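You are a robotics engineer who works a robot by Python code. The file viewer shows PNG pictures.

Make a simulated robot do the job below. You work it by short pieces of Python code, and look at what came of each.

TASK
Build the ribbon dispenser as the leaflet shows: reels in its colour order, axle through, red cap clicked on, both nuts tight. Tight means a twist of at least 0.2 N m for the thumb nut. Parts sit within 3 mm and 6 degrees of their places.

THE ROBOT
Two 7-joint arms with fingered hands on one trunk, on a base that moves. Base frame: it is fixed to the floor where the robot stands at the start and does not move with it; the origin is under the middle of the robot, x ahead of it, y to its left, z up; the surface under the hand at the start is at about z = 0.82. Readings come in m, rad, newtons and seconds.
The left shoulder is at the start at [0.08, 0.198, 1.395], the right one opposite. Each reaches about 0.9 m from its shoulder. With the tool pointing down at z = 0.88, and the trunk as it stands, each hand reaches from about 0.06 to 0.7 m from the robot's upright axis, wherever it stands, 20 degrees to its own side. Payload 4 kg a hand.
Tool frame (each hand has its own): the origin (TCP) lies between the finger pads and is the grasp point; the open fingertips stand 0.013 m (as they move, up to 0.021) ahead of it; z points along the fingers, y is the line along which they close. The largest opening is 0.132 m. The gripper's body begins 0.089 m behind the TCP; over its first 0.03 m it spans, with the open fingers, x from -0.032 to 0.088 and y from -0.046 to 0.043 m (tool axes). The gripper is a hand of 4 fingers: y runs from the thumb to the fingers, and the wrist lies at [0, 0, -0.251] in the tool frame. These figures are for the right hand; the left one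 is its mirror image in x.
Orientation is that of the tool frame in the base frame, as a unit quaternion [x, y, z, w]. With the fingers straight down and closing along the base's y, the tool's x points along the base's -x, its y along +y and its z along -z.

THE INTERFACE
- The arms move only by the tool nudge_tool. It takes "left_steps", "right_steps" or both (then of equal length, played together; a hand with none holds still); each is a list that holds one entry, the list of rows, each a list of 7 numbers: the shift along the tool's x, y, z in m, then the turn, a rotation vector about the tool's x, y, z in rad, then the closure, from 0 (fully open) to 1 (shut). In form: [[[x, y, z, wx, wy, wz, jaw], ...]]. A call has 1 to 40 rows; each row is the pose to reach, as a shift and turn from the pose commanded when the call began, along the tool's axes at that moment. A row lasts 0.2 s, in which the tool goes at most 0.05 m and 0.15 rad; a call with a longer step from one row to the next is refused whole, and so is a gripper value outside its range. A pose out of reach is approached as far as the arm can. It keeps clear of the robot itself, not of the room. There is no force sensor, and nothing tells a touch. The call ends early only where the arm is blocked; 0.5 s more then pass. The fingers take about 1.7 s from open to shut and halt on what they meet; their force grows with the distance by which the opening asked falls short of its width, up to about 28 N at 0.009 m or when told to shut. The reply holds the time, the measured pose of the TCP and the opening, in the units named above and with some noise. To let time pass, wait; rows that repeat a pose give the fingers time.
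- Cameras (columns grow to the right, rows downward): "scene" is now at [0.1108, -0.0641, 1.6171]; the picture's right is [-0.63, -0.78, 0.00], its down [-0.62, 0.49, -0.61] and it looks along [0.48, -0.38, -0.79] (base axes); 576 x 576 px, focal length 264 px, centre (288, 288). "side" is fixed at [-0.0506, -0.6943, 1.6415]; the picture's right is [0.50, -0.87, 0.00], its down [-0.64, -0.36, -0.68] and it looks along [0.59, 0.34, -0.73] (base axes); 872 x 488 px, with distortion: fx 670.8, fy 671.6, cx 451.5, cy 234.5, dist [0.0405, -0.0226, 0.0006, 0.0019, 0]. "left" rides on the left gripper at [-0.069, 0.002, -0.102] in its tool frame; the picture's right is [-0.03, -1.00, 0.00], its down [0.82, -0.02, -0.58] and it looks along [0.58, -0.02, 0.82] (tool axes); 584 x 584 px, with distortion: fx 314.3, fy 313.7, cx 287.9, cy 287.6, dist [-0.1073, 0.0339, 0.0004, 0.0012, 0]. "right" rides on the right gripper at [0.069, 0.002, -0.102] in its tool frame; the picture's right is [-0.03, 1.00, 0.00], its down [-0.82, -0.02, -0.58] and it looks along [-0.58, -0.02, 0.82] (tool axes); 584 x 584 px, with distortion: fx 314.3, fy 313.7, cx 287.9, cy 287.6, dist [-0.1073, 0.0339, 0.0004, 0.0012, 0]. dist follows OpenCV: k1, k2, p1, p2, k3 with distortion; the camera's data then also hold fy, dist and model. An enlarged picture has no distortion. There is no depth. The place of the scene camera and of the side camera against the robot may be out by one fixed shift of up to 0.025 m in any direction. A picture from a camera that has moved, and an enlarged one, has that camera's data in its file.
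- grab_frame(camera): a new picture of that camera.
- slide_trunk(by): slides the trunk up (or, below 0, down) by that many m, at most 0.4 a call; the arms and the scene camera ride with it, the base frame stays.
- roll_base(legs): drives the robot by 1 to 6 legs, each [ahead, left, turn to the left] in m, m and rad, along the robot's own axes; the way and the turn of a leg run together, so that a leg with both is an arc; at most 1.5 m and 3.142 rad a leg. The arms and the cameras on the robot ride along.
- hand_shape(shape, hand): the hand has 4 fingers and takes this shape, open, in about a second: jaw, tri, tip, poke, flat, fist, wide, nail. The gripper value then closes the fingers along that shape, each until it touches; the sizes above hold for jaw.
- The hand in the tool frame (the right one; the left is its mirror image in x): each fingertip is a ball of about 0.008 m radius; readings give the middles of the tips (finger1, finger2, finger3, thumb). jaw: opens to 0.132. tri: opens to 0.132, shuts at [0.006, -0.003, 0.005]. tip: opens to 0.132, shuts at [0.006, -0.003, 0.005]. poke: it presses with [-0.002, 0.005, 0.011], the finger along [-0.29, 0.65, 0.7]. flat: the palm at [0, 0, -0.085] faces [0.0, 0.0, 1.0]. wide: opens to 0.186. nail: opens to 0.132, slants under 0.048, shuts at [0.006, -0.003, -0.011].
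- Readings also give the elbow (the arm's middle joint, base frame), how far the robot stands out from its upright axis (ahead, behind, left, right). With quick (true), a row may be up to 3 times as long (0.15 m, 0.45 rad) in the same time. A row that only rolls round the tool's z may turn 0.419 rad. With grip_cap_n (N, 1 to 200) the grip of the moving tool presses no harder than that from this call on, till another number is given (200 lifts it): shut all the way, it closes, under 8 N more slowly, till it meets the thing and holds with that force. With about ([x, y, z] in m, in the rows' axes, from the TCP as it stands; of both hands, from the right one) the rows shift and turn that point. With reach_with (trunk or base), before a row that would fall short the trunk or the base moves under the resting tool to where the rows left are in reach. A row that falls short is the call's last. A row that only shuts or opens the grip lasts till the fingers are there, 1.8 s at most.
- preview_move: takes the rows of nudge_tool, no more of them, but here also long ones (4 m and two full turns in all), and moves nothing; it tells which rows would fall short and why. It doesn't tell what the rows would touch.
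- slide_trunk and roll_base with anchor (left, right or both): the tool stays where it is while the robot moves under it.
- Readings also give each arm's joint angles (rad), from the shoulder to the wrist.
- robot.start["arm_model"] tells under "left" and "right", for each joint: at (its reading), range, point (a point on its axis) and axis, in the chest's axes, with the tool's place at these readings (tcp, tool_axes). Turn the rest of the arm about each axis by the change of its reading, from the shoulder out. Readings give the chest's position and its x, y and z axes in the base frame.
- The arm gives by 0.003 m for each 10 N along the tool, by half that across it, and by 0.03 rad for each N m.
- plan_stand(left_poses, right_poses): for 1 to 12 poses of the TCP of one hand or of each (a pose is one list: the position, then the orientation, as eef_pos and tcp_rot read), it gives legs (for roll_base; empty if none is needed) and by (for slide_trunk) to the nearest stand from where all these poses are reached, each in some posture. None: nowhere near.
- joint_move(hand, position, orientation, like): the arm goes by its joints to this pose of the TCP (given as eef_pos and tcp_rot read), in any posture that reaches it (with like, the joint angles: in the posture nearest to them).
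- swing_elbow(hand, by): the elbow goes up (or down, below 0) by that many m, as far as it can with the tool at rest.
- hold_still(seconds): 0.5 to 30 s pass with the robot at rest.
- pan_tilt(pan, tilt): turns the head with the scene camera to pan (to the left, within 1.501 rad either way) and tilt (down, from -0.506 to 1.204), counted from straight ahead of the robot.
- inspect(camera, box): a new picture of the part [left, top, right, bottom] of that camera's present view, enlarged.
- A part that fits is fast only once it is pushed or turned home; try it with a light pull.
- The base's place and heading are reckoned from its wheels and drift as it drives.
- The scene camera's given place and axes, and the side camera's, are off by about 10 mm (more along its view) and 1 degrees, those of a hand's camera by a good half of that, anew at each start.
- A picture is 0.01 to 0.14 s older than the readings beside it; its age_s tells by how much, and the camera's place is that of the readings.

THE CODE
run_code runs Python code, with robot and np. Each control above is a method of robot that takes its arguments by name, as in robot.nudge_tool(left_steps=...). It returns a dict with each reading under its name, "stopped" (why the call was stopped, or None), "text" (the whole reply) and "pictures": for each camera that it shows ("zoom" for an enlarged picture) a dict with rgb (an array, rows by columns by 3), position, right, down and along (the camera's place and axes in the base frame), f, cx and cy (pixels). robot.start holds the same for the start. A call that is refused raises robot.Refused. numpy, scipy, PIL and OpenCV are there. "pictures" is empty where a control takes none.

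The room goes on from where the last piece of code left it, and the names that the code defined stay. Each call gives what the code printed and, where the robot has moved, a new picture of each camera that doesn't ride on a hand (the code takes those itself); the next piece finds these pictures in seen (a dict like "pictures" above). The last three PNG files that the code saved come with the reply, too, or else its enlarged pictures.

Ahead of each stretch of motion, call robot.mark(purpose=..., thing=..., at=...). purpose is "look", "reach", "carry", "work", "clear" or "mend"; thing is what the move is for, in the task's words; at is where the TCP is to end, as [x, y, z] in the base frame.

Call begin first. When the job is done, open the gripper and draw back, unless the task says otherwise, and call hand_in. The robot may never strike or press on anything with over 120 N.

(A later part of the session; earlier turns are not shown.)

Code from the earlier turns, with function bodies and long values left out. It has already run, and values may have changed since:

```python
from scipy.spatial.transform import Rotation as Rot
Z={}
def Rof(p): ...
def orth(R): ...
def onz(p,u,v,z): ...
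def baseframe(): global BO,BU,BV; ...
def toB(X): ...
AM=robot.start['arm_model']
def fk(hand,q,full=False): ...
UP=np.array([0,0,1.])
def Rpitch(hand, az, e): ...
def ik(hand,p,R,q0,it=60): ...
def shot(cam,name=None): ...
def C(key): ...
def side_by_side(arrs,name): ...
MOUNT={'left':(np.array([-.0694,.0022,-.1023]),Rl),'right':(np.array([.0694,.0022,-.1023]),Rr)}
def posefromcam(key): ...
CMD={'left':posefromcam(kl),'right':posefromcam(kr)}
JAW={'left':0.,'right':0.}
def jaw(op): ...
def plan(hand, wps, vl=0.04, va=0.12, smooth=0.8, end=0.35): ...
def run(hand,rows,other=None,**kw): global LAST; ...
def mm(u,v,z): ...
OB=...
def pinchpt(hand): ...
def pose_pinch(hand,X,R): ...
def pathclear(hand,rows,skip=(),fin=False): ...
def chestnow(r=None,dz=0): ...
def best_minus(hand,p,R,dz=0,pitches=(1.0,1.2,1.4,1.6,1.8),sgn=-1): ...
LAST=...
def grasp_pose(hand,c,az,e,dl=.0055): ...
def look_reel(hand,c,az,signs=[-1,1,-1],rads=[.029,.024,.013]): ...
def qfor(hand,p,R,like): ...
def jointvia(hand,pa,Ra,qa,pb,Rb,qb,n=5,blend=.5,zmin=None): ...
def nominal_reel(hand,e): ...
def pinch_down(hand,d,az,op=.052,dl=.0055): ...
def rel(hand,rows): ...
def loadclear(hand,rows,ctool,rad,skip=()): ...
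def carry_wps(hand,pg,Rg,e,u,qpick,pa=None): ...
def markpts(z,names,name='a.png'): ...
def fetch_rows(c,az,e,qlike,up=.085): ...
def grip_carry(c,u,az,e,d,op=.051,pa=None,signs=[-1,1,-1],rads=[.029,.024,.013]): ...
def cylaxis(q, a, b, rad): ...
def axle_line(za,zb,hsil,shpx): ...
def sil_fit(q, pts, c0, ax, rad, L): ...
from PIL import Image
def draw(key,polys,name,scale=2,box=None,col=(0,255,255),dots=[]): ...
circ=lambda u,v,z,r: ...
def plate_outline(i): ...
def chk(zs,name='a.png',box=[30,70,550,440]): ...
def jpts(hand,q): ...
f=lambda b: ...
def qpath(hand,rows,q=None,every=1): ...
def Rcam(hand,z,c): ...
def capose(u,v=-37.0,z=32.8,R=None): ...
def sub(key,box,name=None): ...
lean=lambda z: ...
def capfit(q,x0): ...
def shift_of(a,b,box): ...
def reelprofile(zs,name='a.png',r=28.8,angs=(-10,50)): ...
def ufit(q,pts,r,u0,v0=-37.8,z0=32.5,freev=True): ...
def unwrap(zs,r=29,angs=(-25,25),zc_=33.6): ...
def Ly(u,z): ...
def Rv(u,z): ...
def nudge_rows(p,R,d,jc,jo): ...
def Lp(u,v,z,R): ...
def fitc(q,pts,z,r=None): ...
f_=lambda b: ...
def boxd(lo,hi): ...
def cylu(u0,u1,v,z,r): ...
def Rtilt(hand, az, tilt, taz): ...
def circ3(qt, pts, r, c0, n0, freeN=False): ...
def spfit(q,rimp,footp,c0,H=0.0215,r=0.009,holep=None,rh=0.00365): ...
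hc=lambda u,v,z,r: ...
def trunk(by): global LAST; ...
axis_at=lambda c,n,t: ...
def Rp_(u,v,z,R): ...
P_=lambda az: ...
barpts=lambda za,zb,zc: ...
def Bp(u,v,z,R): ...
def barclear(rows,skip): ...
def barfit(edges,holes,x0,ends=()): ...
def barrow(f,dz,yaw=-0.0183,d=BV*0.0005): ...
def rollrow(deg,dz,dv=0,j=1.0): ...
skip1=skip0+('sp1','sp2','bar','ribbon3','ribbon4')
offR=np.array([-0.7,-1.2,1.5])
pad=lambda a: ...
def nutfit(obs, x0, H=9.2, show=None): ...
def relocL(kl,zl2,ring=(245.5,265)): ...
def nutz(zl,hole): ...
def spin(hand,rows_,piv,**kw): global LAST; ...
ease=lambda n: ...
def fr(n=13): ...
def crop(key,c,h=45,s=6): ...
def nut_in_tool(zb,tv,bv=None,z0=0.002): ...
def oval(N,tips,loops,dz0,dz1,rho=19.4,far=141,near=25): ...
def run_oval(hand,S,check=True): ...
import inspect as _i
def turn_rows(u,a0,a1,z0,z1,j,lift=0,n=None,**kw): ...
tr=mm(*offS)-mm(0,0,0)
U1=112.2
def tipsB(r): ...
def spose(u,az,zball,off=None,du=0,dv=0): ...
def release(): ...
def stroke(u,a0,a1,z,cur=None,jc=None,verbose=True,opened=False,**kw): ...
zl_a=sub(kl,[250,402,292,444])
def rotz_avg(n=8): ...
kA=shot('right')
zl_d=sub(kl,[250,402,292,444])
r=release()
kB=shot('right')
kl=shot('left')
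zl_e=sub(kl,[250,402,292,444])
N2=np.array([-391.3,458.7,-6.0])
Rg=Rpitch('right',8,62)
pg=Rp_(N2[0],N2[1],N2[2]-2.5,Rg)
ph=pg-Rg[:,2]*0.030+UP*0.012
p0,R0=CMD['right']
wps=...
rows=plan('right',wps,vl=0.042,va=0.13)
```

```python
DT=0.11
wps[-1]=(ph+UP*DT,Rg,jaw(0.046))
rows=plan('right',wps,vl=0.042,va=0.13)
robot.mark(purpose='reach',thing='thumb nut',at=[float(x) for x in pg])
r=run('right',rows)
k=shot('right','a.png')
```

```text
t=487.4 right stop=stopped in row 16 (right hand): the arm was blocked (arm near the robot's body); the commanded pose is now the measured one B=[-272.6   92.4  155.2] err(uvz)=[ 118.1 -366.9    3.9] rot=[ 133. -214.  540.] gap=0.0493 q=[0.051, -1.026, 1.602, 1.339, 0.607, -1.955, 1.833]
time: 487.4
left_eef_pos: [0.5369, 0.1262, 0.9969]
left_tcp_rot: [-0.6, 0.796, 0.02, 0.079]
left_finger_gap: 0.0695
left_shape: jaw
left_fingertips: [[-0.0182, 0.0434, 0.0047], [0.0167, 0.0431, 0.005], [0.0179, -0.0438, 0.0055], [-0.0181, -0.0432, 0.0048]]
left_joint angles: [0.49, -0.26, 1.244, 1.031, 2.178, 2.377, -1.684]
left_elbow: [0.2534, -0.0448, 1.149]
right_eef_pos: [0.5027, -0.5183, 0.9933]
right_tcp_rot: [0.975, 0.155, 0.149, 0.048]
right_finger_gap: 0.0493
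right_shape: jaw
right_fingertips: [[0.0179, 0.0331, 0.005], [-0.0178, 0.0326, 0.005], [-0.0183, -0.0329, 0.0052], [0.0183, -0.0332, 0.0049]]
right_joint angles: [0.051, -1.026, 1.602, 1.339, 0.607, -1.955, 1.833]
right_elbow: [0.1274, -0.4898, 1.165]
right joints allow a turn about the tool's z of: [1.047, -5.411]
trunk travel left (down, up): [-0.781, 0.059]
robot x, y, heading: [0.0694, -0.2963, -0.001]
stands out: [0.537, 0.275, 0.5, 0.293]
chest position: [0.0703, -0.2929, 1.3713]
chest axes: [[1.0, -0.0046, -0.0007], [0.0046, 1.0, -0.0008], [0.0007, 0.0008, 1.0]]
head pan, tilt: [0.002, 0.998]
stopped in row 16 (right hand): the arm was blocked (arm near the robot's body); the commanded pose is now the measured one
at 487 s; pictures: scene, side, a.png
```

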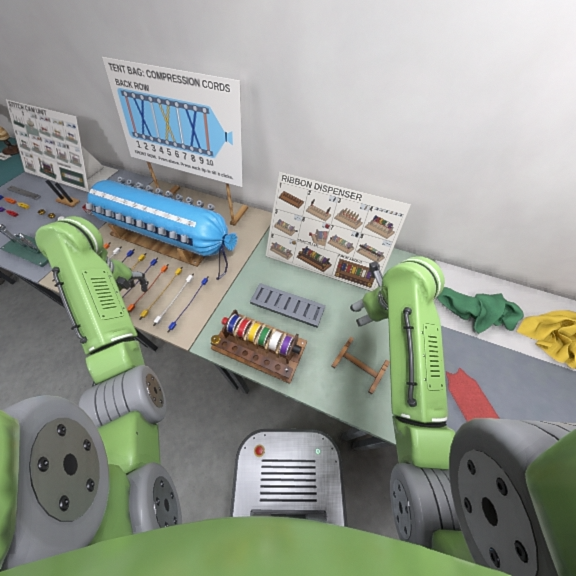

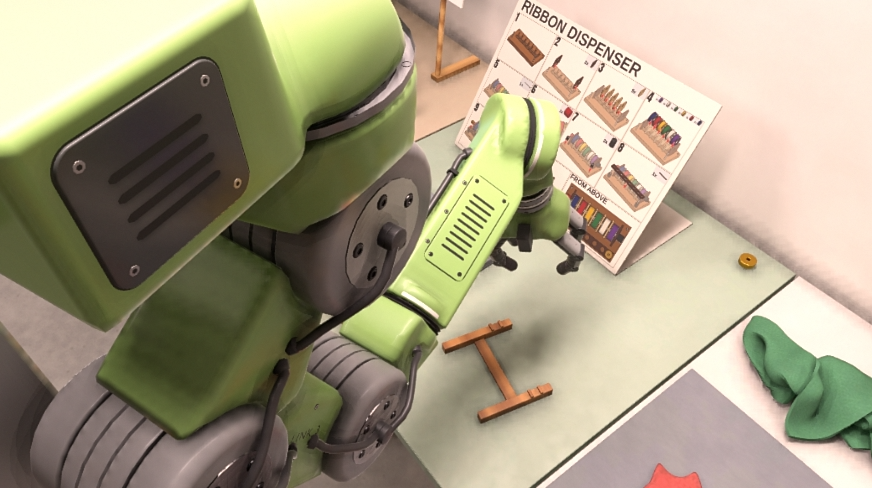

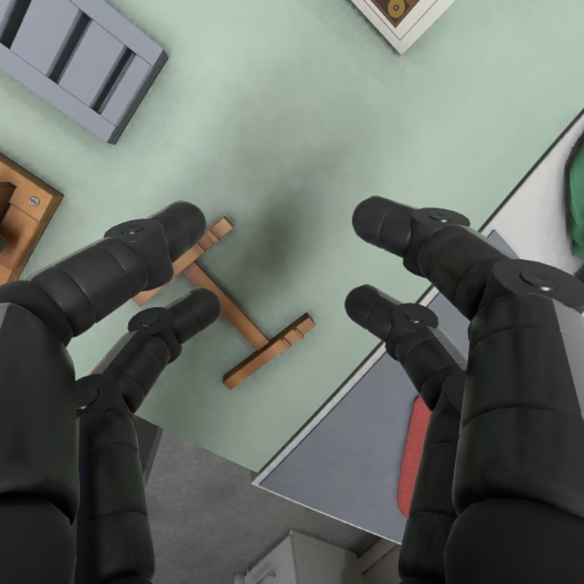

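```python
CMD['right']=(np.array(r['right_eef_pos']),Rot.from_quat(r['right_tcp_rot']).as_matrix()); JAW['right']=jaw(0.0495)
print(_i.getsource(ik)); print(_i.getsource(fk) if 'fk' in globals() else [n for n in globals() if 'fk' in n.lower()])
print(AM['right']['range'])
wps2=[(mm(-350,200,156),Rtilt('right',28,23,10),None),(mm(-400,320,158),Rtilt('right',14,27,8),None),(ph+UP*DT,Rg,jaw(0.046))]
rows=plan('right',wps2,vl=0.042,va=0.13)
print(robot.preview_move(right_steps=[rel('right',rows)])['text'])
```

```text
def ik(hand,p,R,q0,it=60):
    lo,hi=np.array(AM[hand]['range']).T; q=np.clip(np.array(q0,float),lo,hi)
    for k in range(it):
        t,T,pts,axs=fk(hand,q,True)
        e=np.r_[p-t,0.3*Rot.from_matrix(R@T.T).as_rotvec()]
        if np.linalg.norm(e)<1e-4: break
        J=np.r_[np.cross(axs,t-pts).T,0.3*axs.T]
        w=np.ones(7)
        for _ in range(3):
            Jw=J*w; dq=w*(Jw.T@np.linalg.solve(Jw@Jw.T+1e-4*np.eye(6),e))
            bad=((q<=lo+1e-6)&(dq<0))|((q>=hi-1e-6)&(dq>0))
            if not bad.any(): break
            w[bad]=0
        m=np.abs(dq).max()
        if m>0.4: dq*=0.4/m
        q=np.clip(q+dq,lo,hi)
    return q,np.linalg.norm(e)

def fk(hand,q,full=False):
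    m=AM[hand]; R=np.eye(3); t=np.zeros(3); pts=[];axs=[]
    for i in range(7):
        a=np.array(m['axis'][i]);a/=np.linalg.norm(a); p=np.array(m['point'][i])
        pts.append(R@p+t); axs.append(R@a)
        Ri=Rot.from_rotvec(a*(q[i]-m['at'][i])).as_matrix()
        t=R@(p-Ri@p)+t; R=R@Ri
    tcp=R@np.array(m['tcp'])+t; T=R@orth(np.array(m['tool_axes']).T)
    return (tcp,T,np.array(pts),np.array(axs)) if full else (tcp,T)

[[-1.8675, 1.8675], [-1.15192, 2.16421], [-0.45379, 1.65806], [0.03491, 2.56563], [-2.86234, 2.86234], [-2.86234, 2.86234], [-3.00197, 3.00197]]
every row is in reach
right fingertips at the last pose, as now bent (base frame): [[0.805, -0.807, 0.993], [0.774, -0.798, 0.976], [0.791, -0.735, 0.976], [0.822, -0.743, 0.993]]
at 487 s; pictures: scene, side
```

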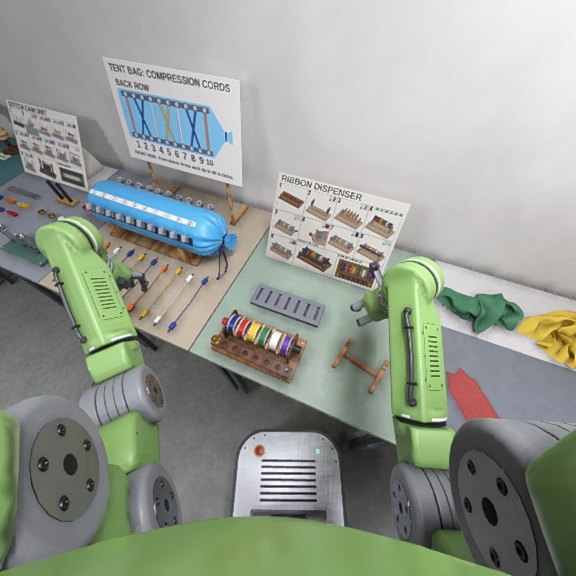

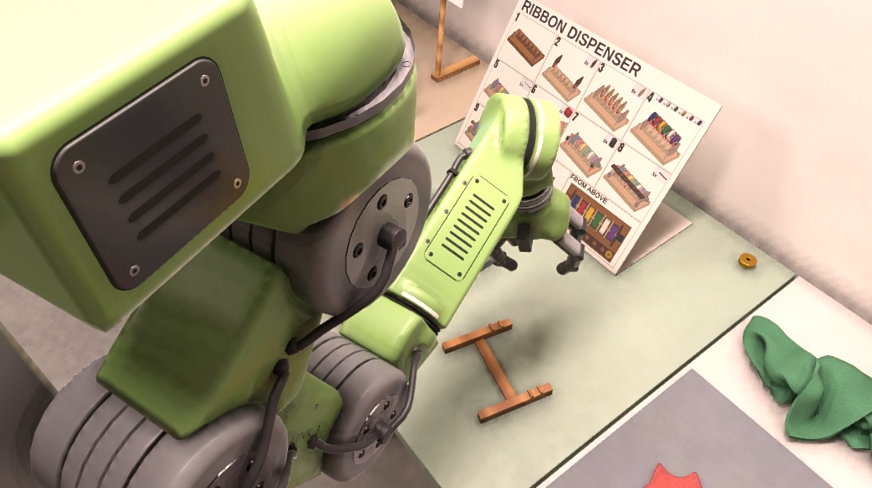

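```python
wps2=[(mm(-335,190,154),Rtilt('right',30,22,10),None),(mm(-398,315,156),Rtilt('right',14,27,8),None),(ph+UP*DT,Rg,jaw(0.046))]
rows=plan('right',wps2,vl=0.042,va=0.13)
print(pathclear('right',rows,skip=('blue','red','yellow','green','white','purple','axle','cap','sp1','sp2','bar','nut1','ribbon3','ribbon4'),fin=True))
robot.mark(purpose='reach',thing='thumb nut',at=[float(x) for x in pg])
r=run('right',rows)
k=shot('right','a.png')
```

```text
[(50.8, 8, 'leaflet', 'fingerCam'), (54.8, 9, 'leaflet', 'fingerFar')]
t=488.8 right stop=stopped in row 2 (right hand): the arm was blocked (arm near the robot's body); the commanded pose is now the measured one B=[-276.5   98.1  154.7] err(uvz)=[ 114.2 -361.3    3.4] rot=[ 129. -214.  527.] gap=0.0493 q=[0.065, -1.014, 1.604, 1.323, 0.604, -1.948, 1.827]
time: 488.8
left_eef_pos: [0.5372, 0.1261, 0.9969]
left_tcp_rot: [-0.6, 0.796, 0.02, 0.079]
left_finger_gap: 0.0695
left_shape: jaw
left_fingertips: [[-0.0182, 0.0434, 0.0047], [0.0167, 0.0431, 0.005], [0.0179, -0.0438, 0.0055], [-0.0181, -0.0432, 0.0048]]
left_joint angles: [0.49, -0.26, 1.244, 1.031, 2.178, 2.377, -1.684]
left_elbow: [0.2534, -0.0448, 1.149]
right_eef_pos: [0.5064, -0.5241, 0.9928]
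right_tcp_rot: [0.976, 0.149, 0.151, 0.05]
right_finger_gap: 0.0493
right_shape: jaw
right_fingertips: [[0.0179, 0.0331, 0.005], [-0.0178, 0.0326, 0.005], [-0.0183, -0.0329, 0.0052], [0.0183, -0.0332, 0.0049]]
right_joint angles: [0.065, -1.014, 1.604, 1.323, 0.604, -1.948, 1.827]
right_elbow: [0.1298, -0.4914, 1.1644]
right joints allow a turn about the tool's z of: [1.047, -5.411]
trunk travel left (down, up): [-0.781, 0.059]
robot x, y, heading: [0.0694, -0.2963, -0.001]
stands out: [0.538, 0.275, 0.499, 0.298]
chest position: [0.0706, -0.2932, 1.3713]
chest axes: [[1.0, -0.0046, -0.0009], [0.0046, 1.0, -0.0006], [0.0009, 0.0006, 1.0]]
head pan, tilt: [0.002, 0.998]
stopped in row 2 (right hand): the arm was blocked (arm near the robot's body); the commanded pose is now the measured one
at 489 s; pictures: scene, side, a.png
```

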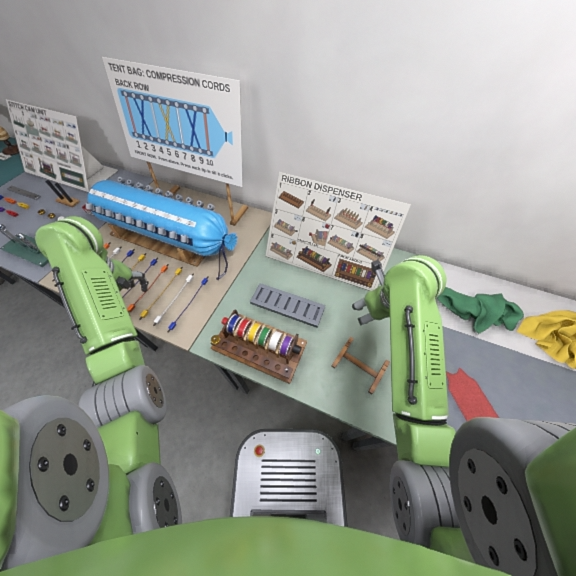

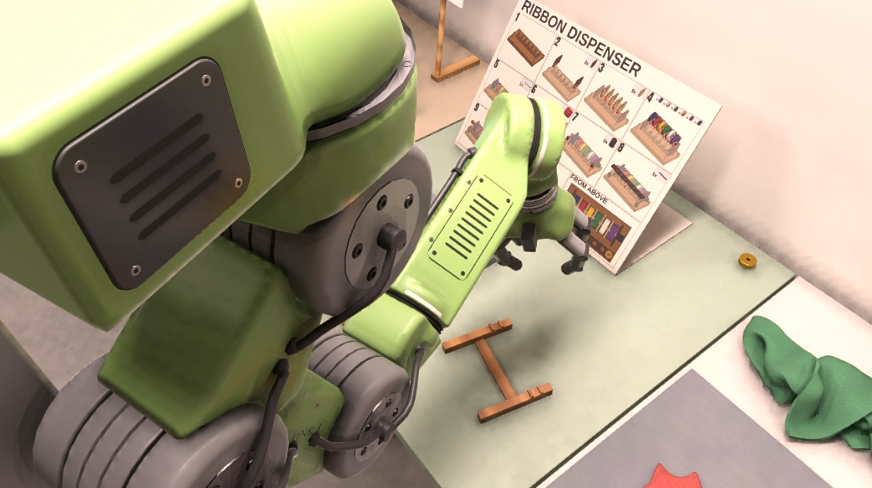

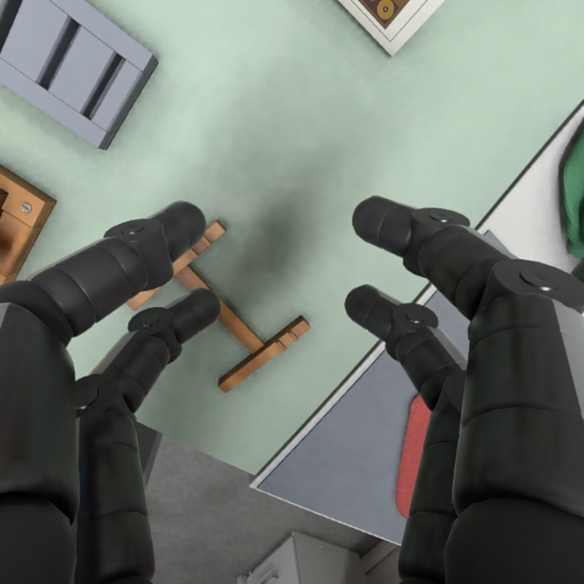

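```python
CMD['right']=(np.array(r['right_eef_pos']),Rot.from_quat(r['right_tcp_rot']).as_matrix())
q=np.array(r['right_joint angles']); o,Rc=chestnow()
t,T,pts,axs=fk('right',q,True)
print(np.round(pts,3)); print(np.round(axs,2)); print('elbow in chest',np.round(Rc.T@(np.array(r['right_elbow'])-o),3))
pl=t.copy(); Rl=T.copy()
for sgn in (1,-1):
    qq=q.copy()
    for i in range(4):
        t,T,pts,axs=fk('right',qq,True); J=np.r_[np.cross(axs,t-pts).T,0.3*axs.T]; n=np.linalg.svd(J)[2][-1]; n*=np.sign(n[2])*sgn
        qq,e=ik('right',pl,Rl,qq+0.15*n); pts=fk('right',qq,True)[2]
        print(sgn,np.round(qq,2),np.round(pts[2],3),np.round(pts[3],3))
```

```text
[[ 0.077 -0.196  0.101]
 [ 0.077 -0.196  0.   ]
 [-0.065 -0.187 -0.089]
 [ 0.059 -0.195 -0.208]
 [ 0.162 -0.202 -0.209]
 [ 0.357 -0.214 -0.139]
 [ 0.379 -0.218 -0.205]]
[[ 0.   -0.   -1.  ]
 [-0.07 -1.    0.  ]
 [-0.07 -1.    0.  ]
 [-0.07 -1.    0.  ]
 [ 0.94 -0.06  0.34]
 [ 0.59 -0.75 -0.29]
 [ 0.31 -0.05 -0.95]]
elbow in chest [ 0.06  -0.198 -0.207]
1 [ 0.06 -1.05  1.66  1.28  0.59 -1.91  1.81] [-0.068 -0.187 -0.083] [ 0.057 -0.195 -0.2  ]
1 [ 0.06 -1.05  1.66  1.28  0.59 -1.91  1.81] [-0.068 -0.187 -0.083] [ 0.057 -0.195 -0.2  ]
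1 [ 0.06 -1.05  1.66  1.28  0.59 -1.91  1.81] [-0.068 -0.187 -0.083] [ 0.057 -0.195 -0.2  ]
1 [ 0.06 -1.05  1.66  1.28  0.59 -1.91  1.81] [-0.068 -0.187 -0.083] [ 0.057 -0.195 -0.2  ]
-1 [ 0.07 -0.95  1.51  1.39  0.64 -2.01  1.86] [-0.059 -0.187 -0.098] [ 0.062 -0.195 -0.22 ]
-1 [ 0.07 -0.88  1.42  1.46  0.67 -2.07  1.89] [-0.052 -0.188 -0.106] [ 0.065 -0.195 -0.232]
-1 [ 0.07 -0.82  1.33  1.52  0.7  -2.13  1.92] [-0.045 -0.188 -0.115] [ 0.069 -0.196 -0.243]
-1 [ 0.07 -0.75  1.24  1.59  0.74 -2.18  1.95] [-0.037 -0.189 -0.122] [ 0.073 -0.196 -0.254]
at 489 s; pictures: none, as the robot has not moved
```

```python
def j3path(rows,q=None):
    q=np.array(LAST['right_joint angles']) if q is None else q; o,Rc=chestnow()
    for p,R,j in rows:
        q,e=ik('right',Rc.T@(p-o),Rc.T@R,q,it=200); pts=fk('right',q,True)[2]
        print(np.round(toB(p)*1000),np.round(q[:4],2),np.round(pts[2],3))
SK2=('blue','red','yellow','green','white','purple','axle','cap','sp1','sp2','bar','nut1','ribbon3','ribbon4')
wps2=[(mm(-268,150,95),Rtilt('right',36,17,10),None),(mm(-335,225,100),Rtilt('right',26,21,10),None),(mm(-398,320,125),Rtilt('right',14,27,8),None),(ph+UP*DT,Rg,jaw(0.046))]
rows=plan('right',wps2,vl=0.04,va=0.13)
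j3path(rows); print(pathclear('right',rows,skip=SK2,fin=True))
```

```text
[-274.  111.  140.] [ 0.07 -0.93  1.57  1.24] [-0.056 -0.186 -0.101]
[-271.  134.  114.] [ 0.08 -0.79  1.5   1.11] [-0.042 -0.186 -0.118]
[-279.  160.   98.] [ 0.12 -0.67  1.44  1.02] [-0.026 -0.183 -0.131]
[-301.  187.   98.] [ 0.2  -0.59  1.41  0.97] [-0.014 -0.177 -0.139]
[-326.  215.  100.] [ 0.28 -0.5   1.37  0.91] [ 0.    -0.174 -0.147]
[-348.  244.  105.] [ 0.34 -0.4   1.33  0.85] [ 0.016 -0.174 -0.154]
[-368.  275.  113.] [ 0.4  -0.29  1.29  0.79] [ 0.034 -0.178 -0.161]
[-387.  305.  121.] [ 0.44 -0.17  1.23  0.72] [ 0.053 -0.184 -0.165]
[-396.  339.  128.] [ 0.45 -0.01  1.15  0.63] [ 0.076 -0.195 -0.167]
[-395.  375.  135.] [0.45 0.18 1.04 0.52] [ 0.105 -0.209 -0.165]
[-393.  412.  142.] [0.44 0.39 0.89 0.41] [ 0.135 -0.223 -0.155]
[-391.  445.  149.] [0.44 0.61 0.71 0.31] [ 0.165 -0.237 -0.137]
[-391.  459.  151.] [0.43 0.72 0.6  0.27] [ 0.178 -0.243 -0.125]
[(51.1, 10, 'leaflet', 'fingerCam'), (55.4, 9, 'leaflet', 'fingerCam')]
at 489 s; pictures: none, as the robot has not moved
```

```python
wps2=[(mm(-268,148,85),Rtilt('right',36,17,10),None),(mm(-335,225,58),Rtilt('right',26,21,10),None),(mm(-392,315,52),Rtilt('right',14,27,8),None),(mm(-396,385,50),Rg,jaw(0.046))]
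rows=plan('right',wps2,vl=0.036,va=0.13)
j3path(rows); print(pathclear('right',rows,skip=SK2,fin=True))
print(robot.preview_move(right_steps=[rel('right',rows)])['text'])
```

```text
[-275.  109.  140.] [ 0.07 -0.94  1.57  1.25] [-0.058 -0.186 -0.099]
[-272.  128.  113.] [ 0.08 -0.82  1.5   1.14] [-0.045 -0.186 -0.114]
[-273.  148.   89.] [ 0.1  -0.71  1.43  1.04] [-0.031 -0.186 -0.127]
[-289.  172.   77.] [ 0.16 -0.62  1.38  0.99] [-0.019 -0.181 -0.136]
[-311.  197.   68.] [ 0.23 -0.54  1.32  0.93] [-0.006 -0.176 -0.144]
[-332.  222.   60.] [ 0.3  -0.45  1.26  0.88] [ 0.008 -0.175 -0.151]
[-351.  250.   56.] [ 0.35 -0.35  1.2   0.82] [ 0.024 -0.176 -0.158]
[-369.  279.   54.] [ 0.4  -0.24  1.13  0.75] [ 0.041 -0.181 -0.163]
[-386.  308.   53.] [ 0.43 -0.12  1.06  0.68] [ 0.06  -0.188 -0.166]
[-393.  340.   51.] [0.45 0.03 0.96 0.59] [ 0.083 -0.199 -0.167]
[-395.  371.   50.] [0.45 0.2  0.84 0.49] [ 0.108 -0.211 -0.164]
[-396.  385.   50.] [0.45 0.28 0.78 0.45] [ 0.12  -0.217 -0.161]
[(44.6, 11, 'table', 'fingerFar'), (44.8, 10, 'table', 'fingerFar')]
every row is in reach
right fingertips at the last pose, as now bent (base frame): [[0.734, -0.782, 0.892], [0.704, -0.774, 0.875], [0.721, -0.71, 0.875], [0.751, -0.718, 0.892]]
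at 489 s; pictures: scene, side
```

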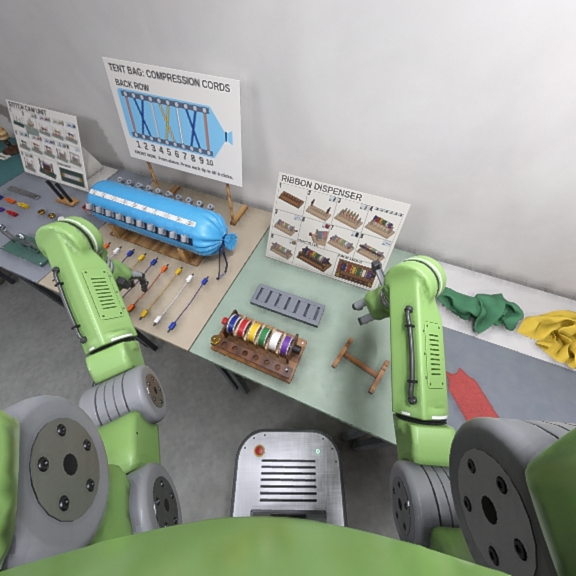

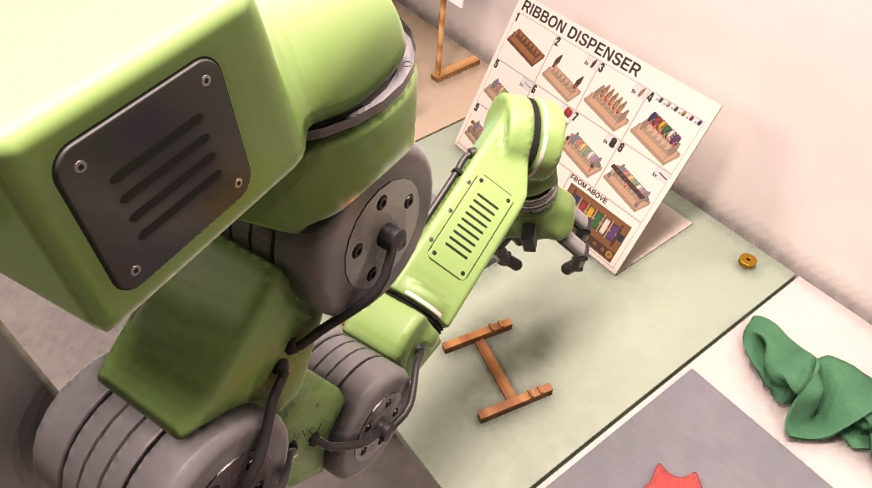

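```python
print(best_minus('right',ph,Rg),best_minus('right',pg,Rg),best_minus('right',pg,Rg,dz=-0.05))
for v_ in (410,430,445): print(v_,best_minus('right',mm(-394,v_,50),Rg))
print(robot.preview_move(right_steps=[rel('right',rows+[(mm(-394,420,50),Rg,jaw(0.046)),(ph,Rg,jaw(0.046)),(pg,Rg,jaw(0.046))])])['text'])
```

```text
None None None
410 (np.float64(0.6420649887204171), array([ 0.4434,  0.5062,  0.3818,  0.677 ,  0.4557, -1.2802,  1.7173]))
430 (np.float64(0.5278231724863913), array([ 0.4417,  0.6455,  0.2903,  0.5627,  0.4314, -1.1989,  1.6843]))
445 (np.float64(0.42367738734043525), array([ 0.4406,  0.7808,  0.1908,  0.4586,  0.4087, -1.1161,  1.6505]))
right hand would fall short: row 15 (row 15: the arm is stretched; short by 0.04 m and 0.0 rad; the last pose is in reach with the trunk moved by -0.1 m; with reach_with the robot looks for a place from which the rows are in reach)
right fingertips at the last pose, as now bent (base frame): [[0.818, -0.81, 0.845], [0.788, -0.802, 0.828], [0.805, -0.738, 0.828], [0.835, -0.746, 0.845]]
at 489 s; pictures: scene, side
```

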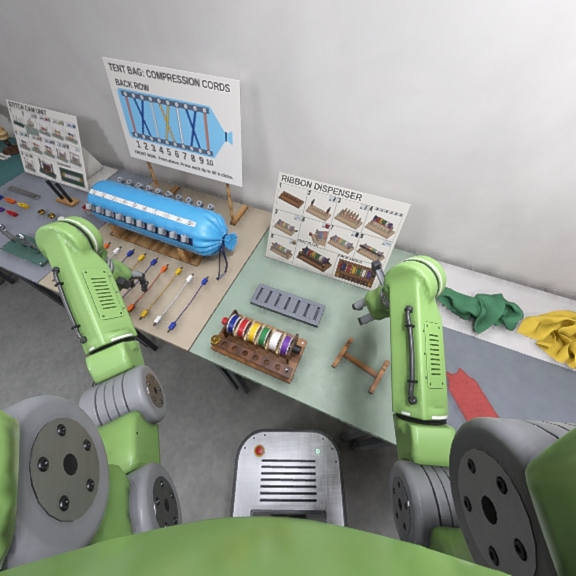

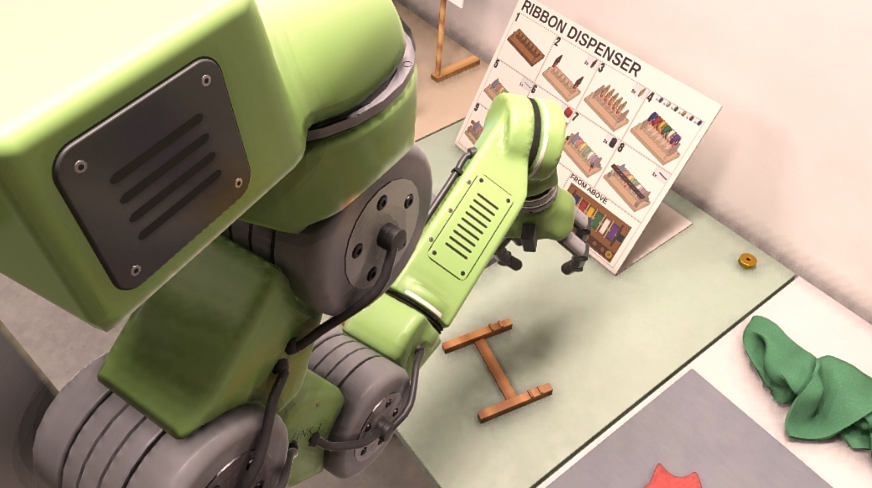

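```python
wps2=[(mm(-268,148,85),Rtilt('right',36,17,10),None),(mm(-335,225,64),Rtilt('right',26,21,10),None),(mm(-390,315,60),Rtilt('right',14,27,8),None),(mm(-393,438,52),Rg,jaw(0.046))]
rows=plan('right',wps2,vl=0.038,va=0.13)
robot.mark(purpose='reach',thing='thumb nut',at=[float(x) for x in pg])
r=run('right',rows)
if not r['stopped']:
    z0=r['chest position'][2]
    r=robot.slide_trunk(by=-0.105,anchor='right'); LAST=r
    dz=r['chest position'][2]-z0; print(r['stopped'],dz,toB(np.array(r['right_eef_pos']))*1000,toB(np.array(r['left_eef_pos']))*1000,r['right_joint angles'])
    CMD['left']=(CMD['left'][0]+UP*dz,CMD['left'][1])
k=shot('right','a.png')
```

```text
t=492.5 right stop=None B=[-391.4  439.7   51.1] err(uvz)=[ 1.6  1.7 -0.9] rot=[2. 0. 2.] gap=0.0459 q=[0.436, 0.649, 0.476, 0.279, 0.4, -1.082, 1.639]
None -0.09710000000000019 [-391.8405  438.3698   51.8161] [ 332.8802 -126.8568   53.9161] [0.436, 0.541, 0.686, 0.478, 0.508, -1.45, 1.798]
at 495 s; pictures: scene, side, a.png
```

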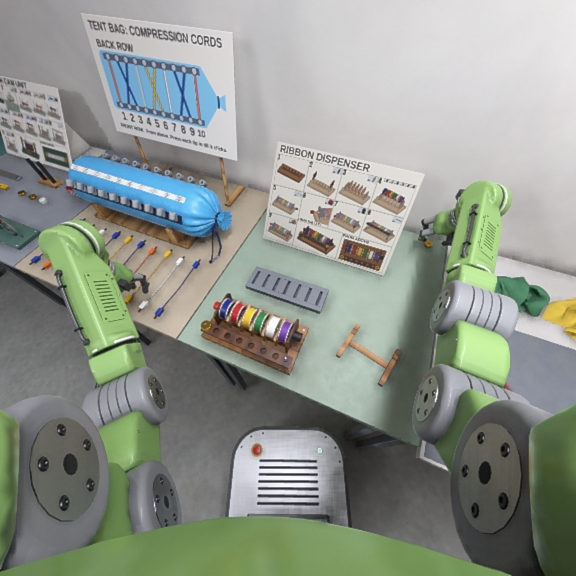

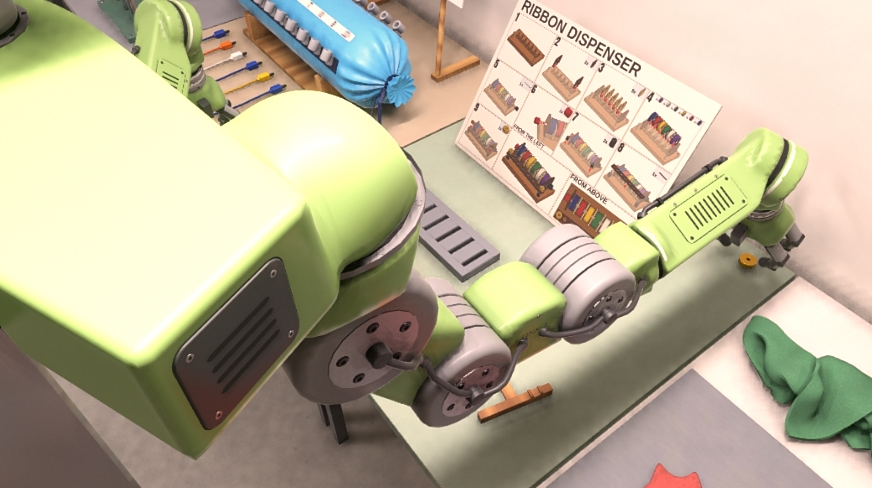

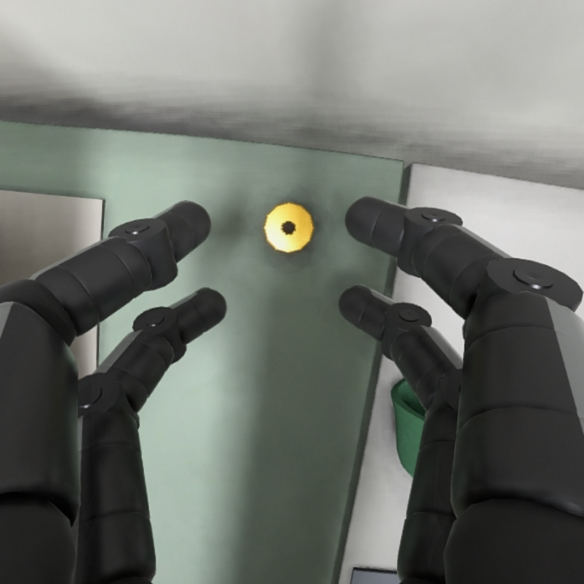

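```python
zb=sub(k,[253,192,325,264],'a.png')
kd=shot('side'); zs_=sub(kd,[715,225,805,285],'b.png')
```

```text
at 495 s; pictures: a.png, b.png
```

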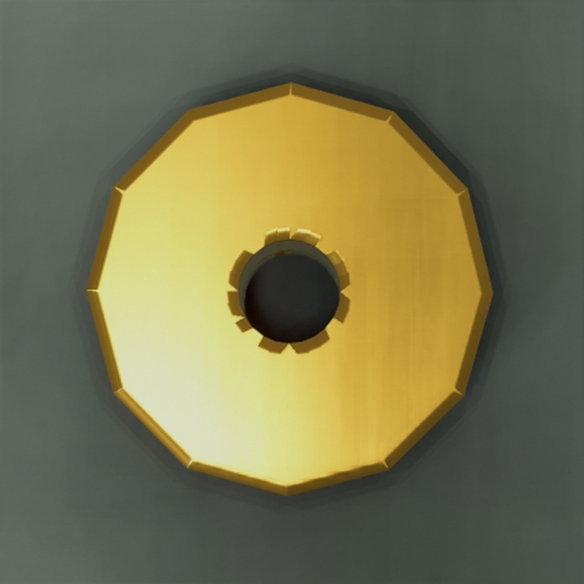

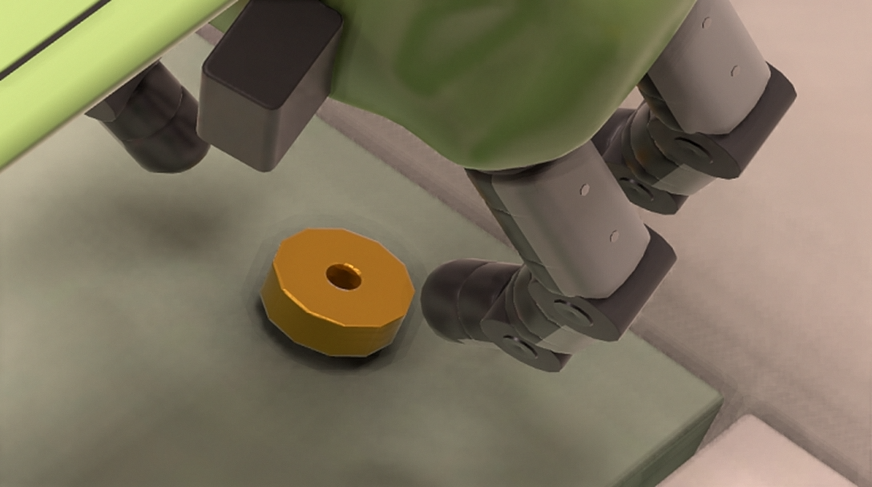

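```python
V2=[(292,82),(392,111),(467,188),(493,293),(464,397),(389,471),(287,496),(186,468),(113,393),(87,289),(115,186),(190,110)]
x,c,n=nutfit([(zb,'top',V2)],N2)
for zt in (-6,-4.5,-3): print(zt,fitc(C(zb),V2,zt))
P=np.array([toB(onz(C(zb),u,v,BO[2]+x[2]/1000))[:2]*1000 for u,v in V2]); d=P-P.mean(0)
print(np.round(np.degrees(np.arctan2(d[:,0],d[:,1]))%30,1))
print(LAST['right_fingertips'])
```

```text
top [-391.01  457.87   -6.6 ] bottom [-391.48  457.87  -16.19] tilt uv [ 0.049 -0.   ] phase 23.9 r 13.5 res 0.14
-6 (array([-391.08,  457.8 ,   13.44]), 0.07)
-4.5 (array([-391.11,  457.71,   13.32]), 0.07)
-3 (array([-391.14,  457.62,   13.2 ]), 0.07)
[6.1 6.8 6.6 6.3 6.  6.2 6.1 6.  6.3 6.1 6.  5.9]
[[0.0179, 0.0312, 0.005], [-0.0184, 0.0309, 0.0046], [-0.018, -0.0312, 0.0047], [0.0183, -0.0304, 0.005]]
at 495 s; pictures: none, as the robot has not moved
```

```python
zc=sub(k,[276,216,301,241])
im=Z[zc]['rgb'].astype(float); Image.fromarray(np.clip((im/255)**0.5*255,0,255).astype(np.uint8)).save('a.png')
print(toB(C(zc)['position'])*1000, C(zc)['f'])
```

```text
[-394.6734  447.7774  162.1876] 4499.6
at 495 s; pictures: a.png
```

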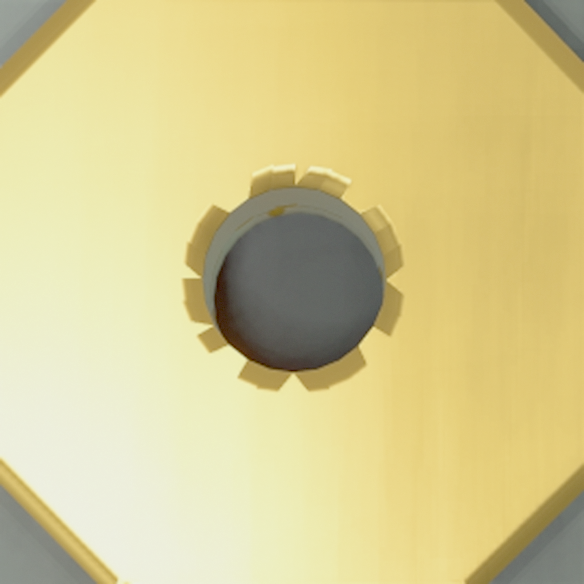

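```python
N2=np.array([-391.05,457.85,-6.2])
Rg=Rpitch('right',-8.8,62)
off2=np.array([1.2,0.5,-0.3])
def gp(z,d=(0,0)): return pose_pinch('right',mm(N2[0]+d[0]-off2[0],N2[1]+d[1]-off2[1],z-off2[2]),Rg)
rows=plan('right',[(gp(16,(0,-6)),Rg,jaw(0.044)),(gp(-2.5),Rg,None,0.4)],vl=0.03,va=0.1)
print(len(rows),robot.preview_move(right_steps=[rel('right',rows+[(gp(-10),Rg,jaw(0.044))])])['text'])
robot.mark(purpose='reach',thing='thumb nut',at=[float(x) for x in gp(-8.5)])
r=run('right',rows); print(tipsB(r))
k=shot('right'); zb=sub(k,[205,215,365,375],'a.png')
```

```text
6 every row is in reach
right fingertips at the last pose, as now bent (base frame): [[0.803, -0.813, 0.845], [0.776, -0.796, 0.828], [0.809, -0.744, 0.828], [0.836, -0.76, 0.845]]
t=497.1 right stop=None B=[-392.5  471.5   10.4] err(uvz)=[ 1.8  0.7 -0.2] rot=[4. 4. 3.] gap=0.0443 q=[0.379, 0.853, 0.326, 0.309, 0.237, -1.187, 2.094]
([[-420.1, 453.4, -2.7], [-359.6, 462.6, -2.0]], [[-18.2, 30.0, 5.1], [-18.0, -31.2, 4.7]])
at 497 s; pictures: scene, side, a.png
```

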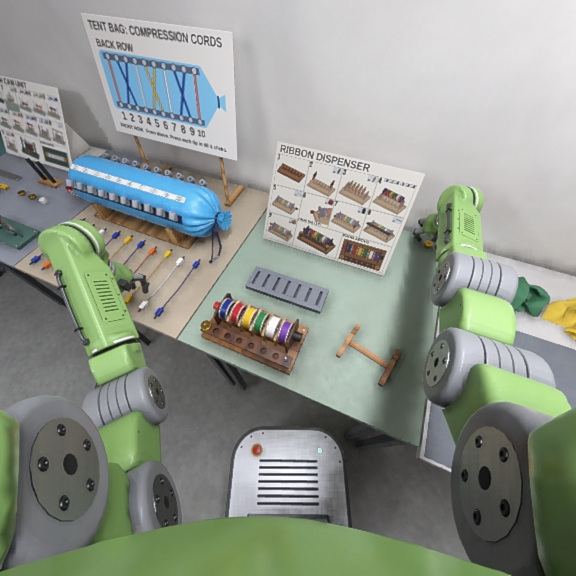

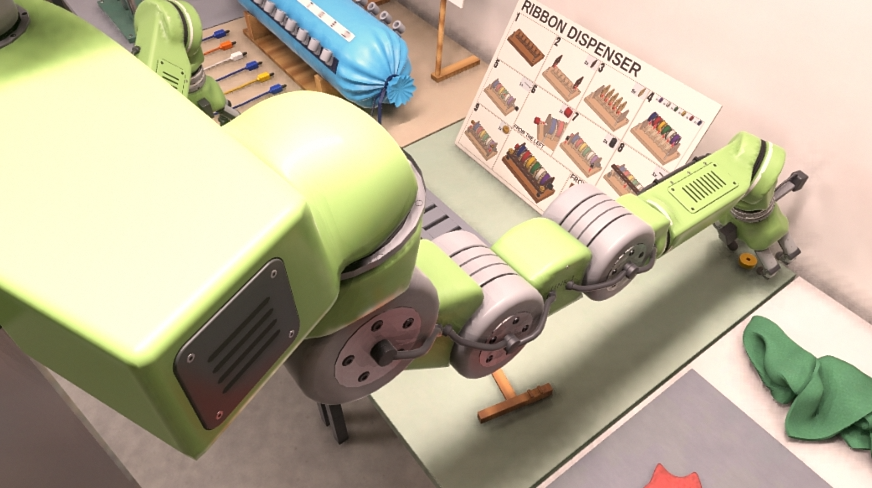

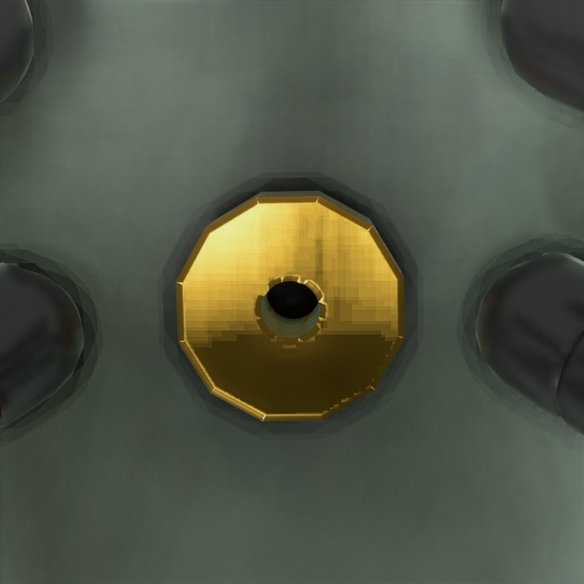

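```python
V2=[(257,194),(320,193),(373,224),(405,279),(405,339),(376,391),(326,421),(264,421),(210,392),(178,340),(176,281),(204,228)]
x,c,n=nutfit([(zb,'top',V2)],N2)
print(fitc(C(zb),V2,-6.6))
pc,Rc_=posefromcam(zb); 
mid=(np.array(r['right_fingertips'][1])+np.array(r['right_fingertips'][2]))/2
print('mid',toB(pc+Rc_@mid)*1000,'pinchpt',toB(pc+Rc_@pinchpt('right'))*1000)
```

```text
top [-391.35  459.62   -2.13] bottom [-391.93  459.6   -11.71] tilt uv [0.061 0.002] phase 23.5 r 13.5 res 0.23
(array([-391.14,  458.91,   13.94]), 0.16)
mid [-389.3396  457.7899   -0.9627] pinchpt [-389.953   457.8341   -1.006 ]
at 497 s; pictures: none, as the robot has not moved
```

```python
k=shot('right'); zb=sub(k,[245,259,325,339],'a.png'); print(toB(C(zb)['position'])*1000,C(zb)['f'],Z[zb].get('age_s'))
kd=shot('side'); zs_=sub(kd,[715,225,805,285],'b.png')
```

```text
[-398.7268  480.515   123.9986] 2279.8 0.042
at 497 s; pictures: a.png, b.png
```

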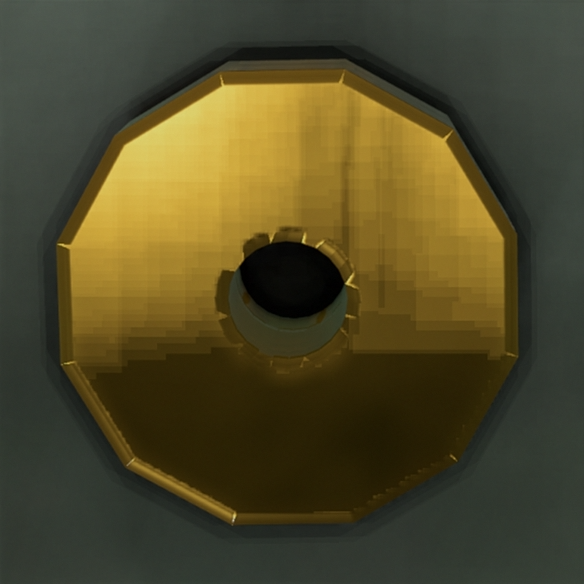

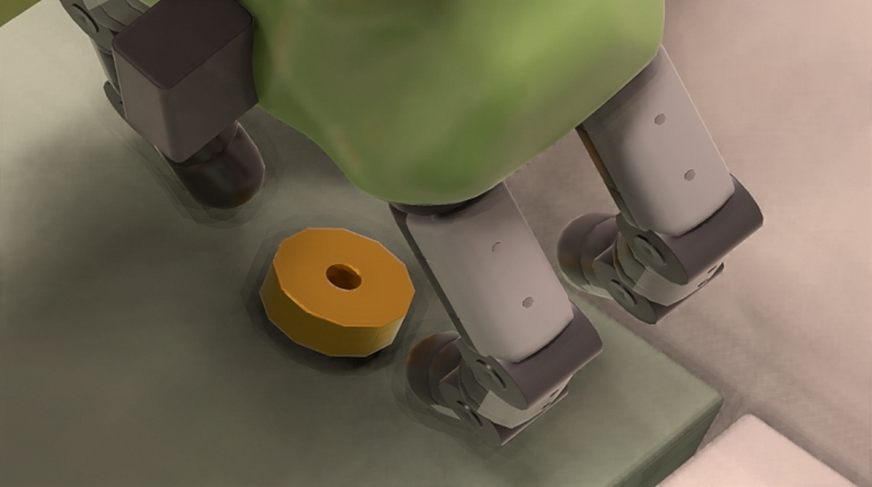

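```python
V2=[(220,72),(346,70),(453,130),(517,236),(518,356),(459,463),(356,523),(233,525),(126,466),(61,364),(57,244),(117,135)]
x,c,n=nutfit([(zb,'top',V2)],N2)
print(fitc(C(zb),V2,-6.6))
pc,Rc_=posefromcam(zb)
print('mid',toB(pc+Rc_@mid)*1000,'pinchpt',toB(pc+Rc_@pinchpt('right'))*1000)
```

```text
top [-391.22  459.28   -3.81] bottom [-391.31  459.14  -13.4 ] tilt uv [0.009 0.014] phase 23.7 r 13.5 res 0.11
(array([-391.05,  458.78,   13.81]), 0.07)
mid [-389.3396  457.7899   -0.9627] pinchpt [-389.953   457.8341   -1.006 ]
at 497 s; pictures: none, as the robot has not moved
```

```python
p1=gp(-8.7,(-1.2,0.9))
rows=[(gp(-6,(-0.9,0.7)),Rg,JAW['right']),(p1,Rg,JAW['right'])]
r=run('right',rows); print(tipsB(r))
r=run('right',[(p1,Rg,1.0)],grip_cap_n=14); print(tipsB(r),r['right_fingertips'])
k=shot('right'); zb=sub(k,[235,255,335,355],'a.png')
kd=shot('side'); zs_=sub(kd,[715,225,805,285],'b.png')
```

```text
t=497.7 right stop=None B=[-393.9  471.     6.4] err(uvz)=[ 1.7 -0.7  2. ] rot=[6. 3. 3.] gap=0.0443 q=[0.38, 0.866, 0.304, 0.305, 0.23, -1.168, 2.087]
([[-421.4, 452.9, -6.6], [-360.9, 462.0, -6.0]], [[-18.2, 30.0, 5.1], [-18.0, -31.2, 4.7]])
t=500.2 right stop=None B=[-394.9  471.5    4.9] err(uvz)=[ 0.6 -0.1  0.5] rot=[6. 3. 3.] gap=0.0054 q=[0.38, 0.873, 0.295, 0.302, 0.229, -1.162, 2.086]
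([[-411.2, 454.1, -6.5], [-374.8, 460.4, -7.2]], [[-18.4, 18.7, 3.2], [-18.1, -18.2, 4.3]]) [[0.0183, 0.0078, 0.0051], [-0.0184, 0.0187, 0.0032], [-0.0181, -0.0182, 0.0043], [0.0183, -0.0032, 0.0047]]
at 500 s; pictures: scene, side, a.png, b.png
```

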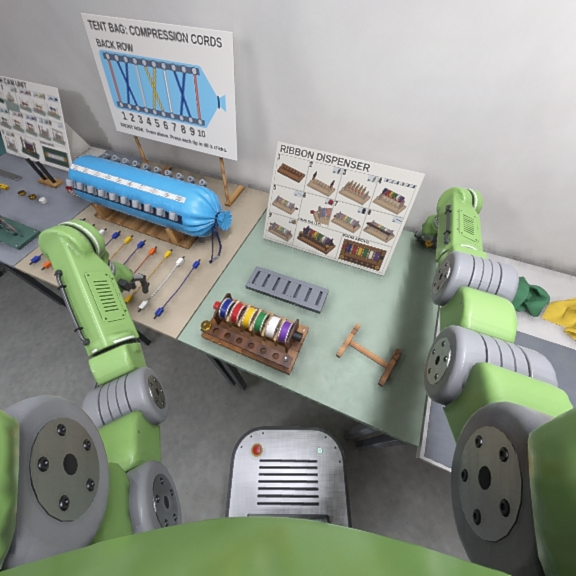

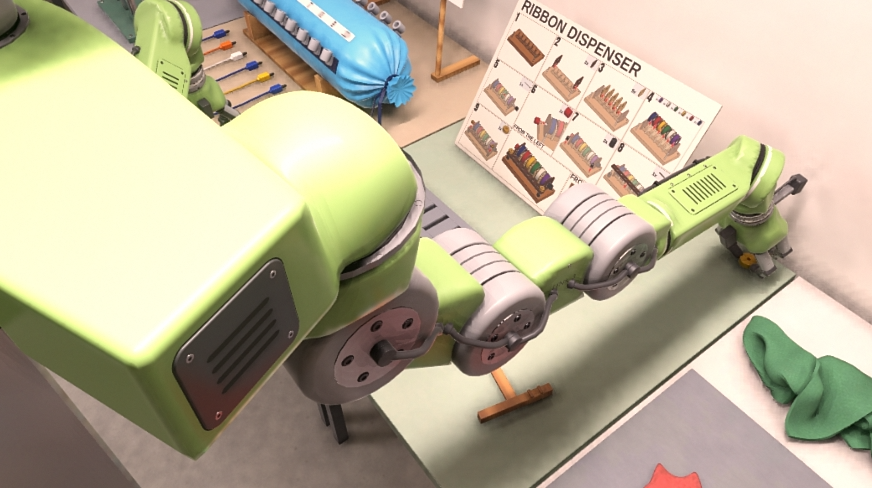

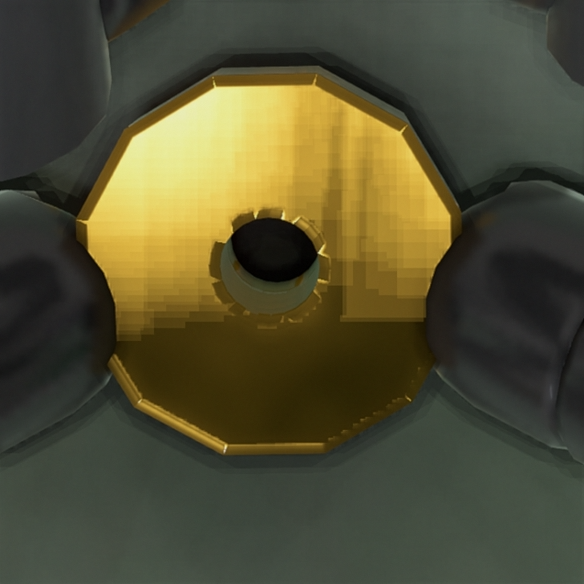

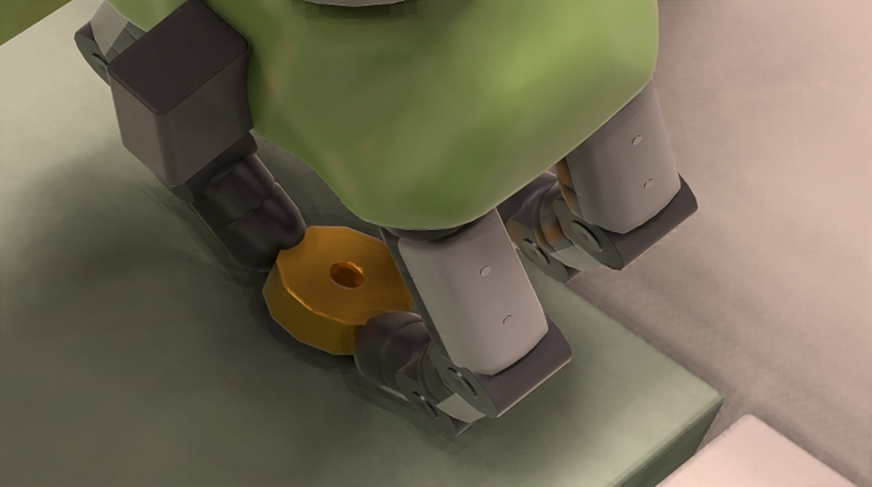

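```python
p0,R0=CMD['right']
rows=plan('right',[(p0+UP*0.012,None,None,0.35),(p0+UP*0.032-BV*0.06,None,None)],vl=0.03)
robot.mark(purpose='carry',thing='thumb nut',at=[float(x) for x in Rp_(-112.2,-103.9,47,Rpitch('right',195,62))])
r=run('right',rows); print(r['right_fingertips'])
k=shot('right'); zb=sub(k,[235,255,335,355],'a.png')
print(r['chest position'],r['trunk travel left (down, up)'])
```

```text
t=501.7 right stop=None B=[-393.9  411.4   36.2] err(uvz)=[ 1.7 -0.2 -0.2] rot=[4. 2. 3.] gap=0.0054 q=[0.38, 0.361, 0.833, 0.525, 0.344, -1.468, 2.169]
[[0.0183, 0.0078, 0.0051], [-0.0184, 0.0187, 0.0032], [-0.0181, -0.0182, 0.0043], [0.0183, -0.0032, 0.0047]]
[0.0723, -0.2959, 1.2745] [-0.684, 0.156]
at 502 s; pictures: scene, side, a.png
```

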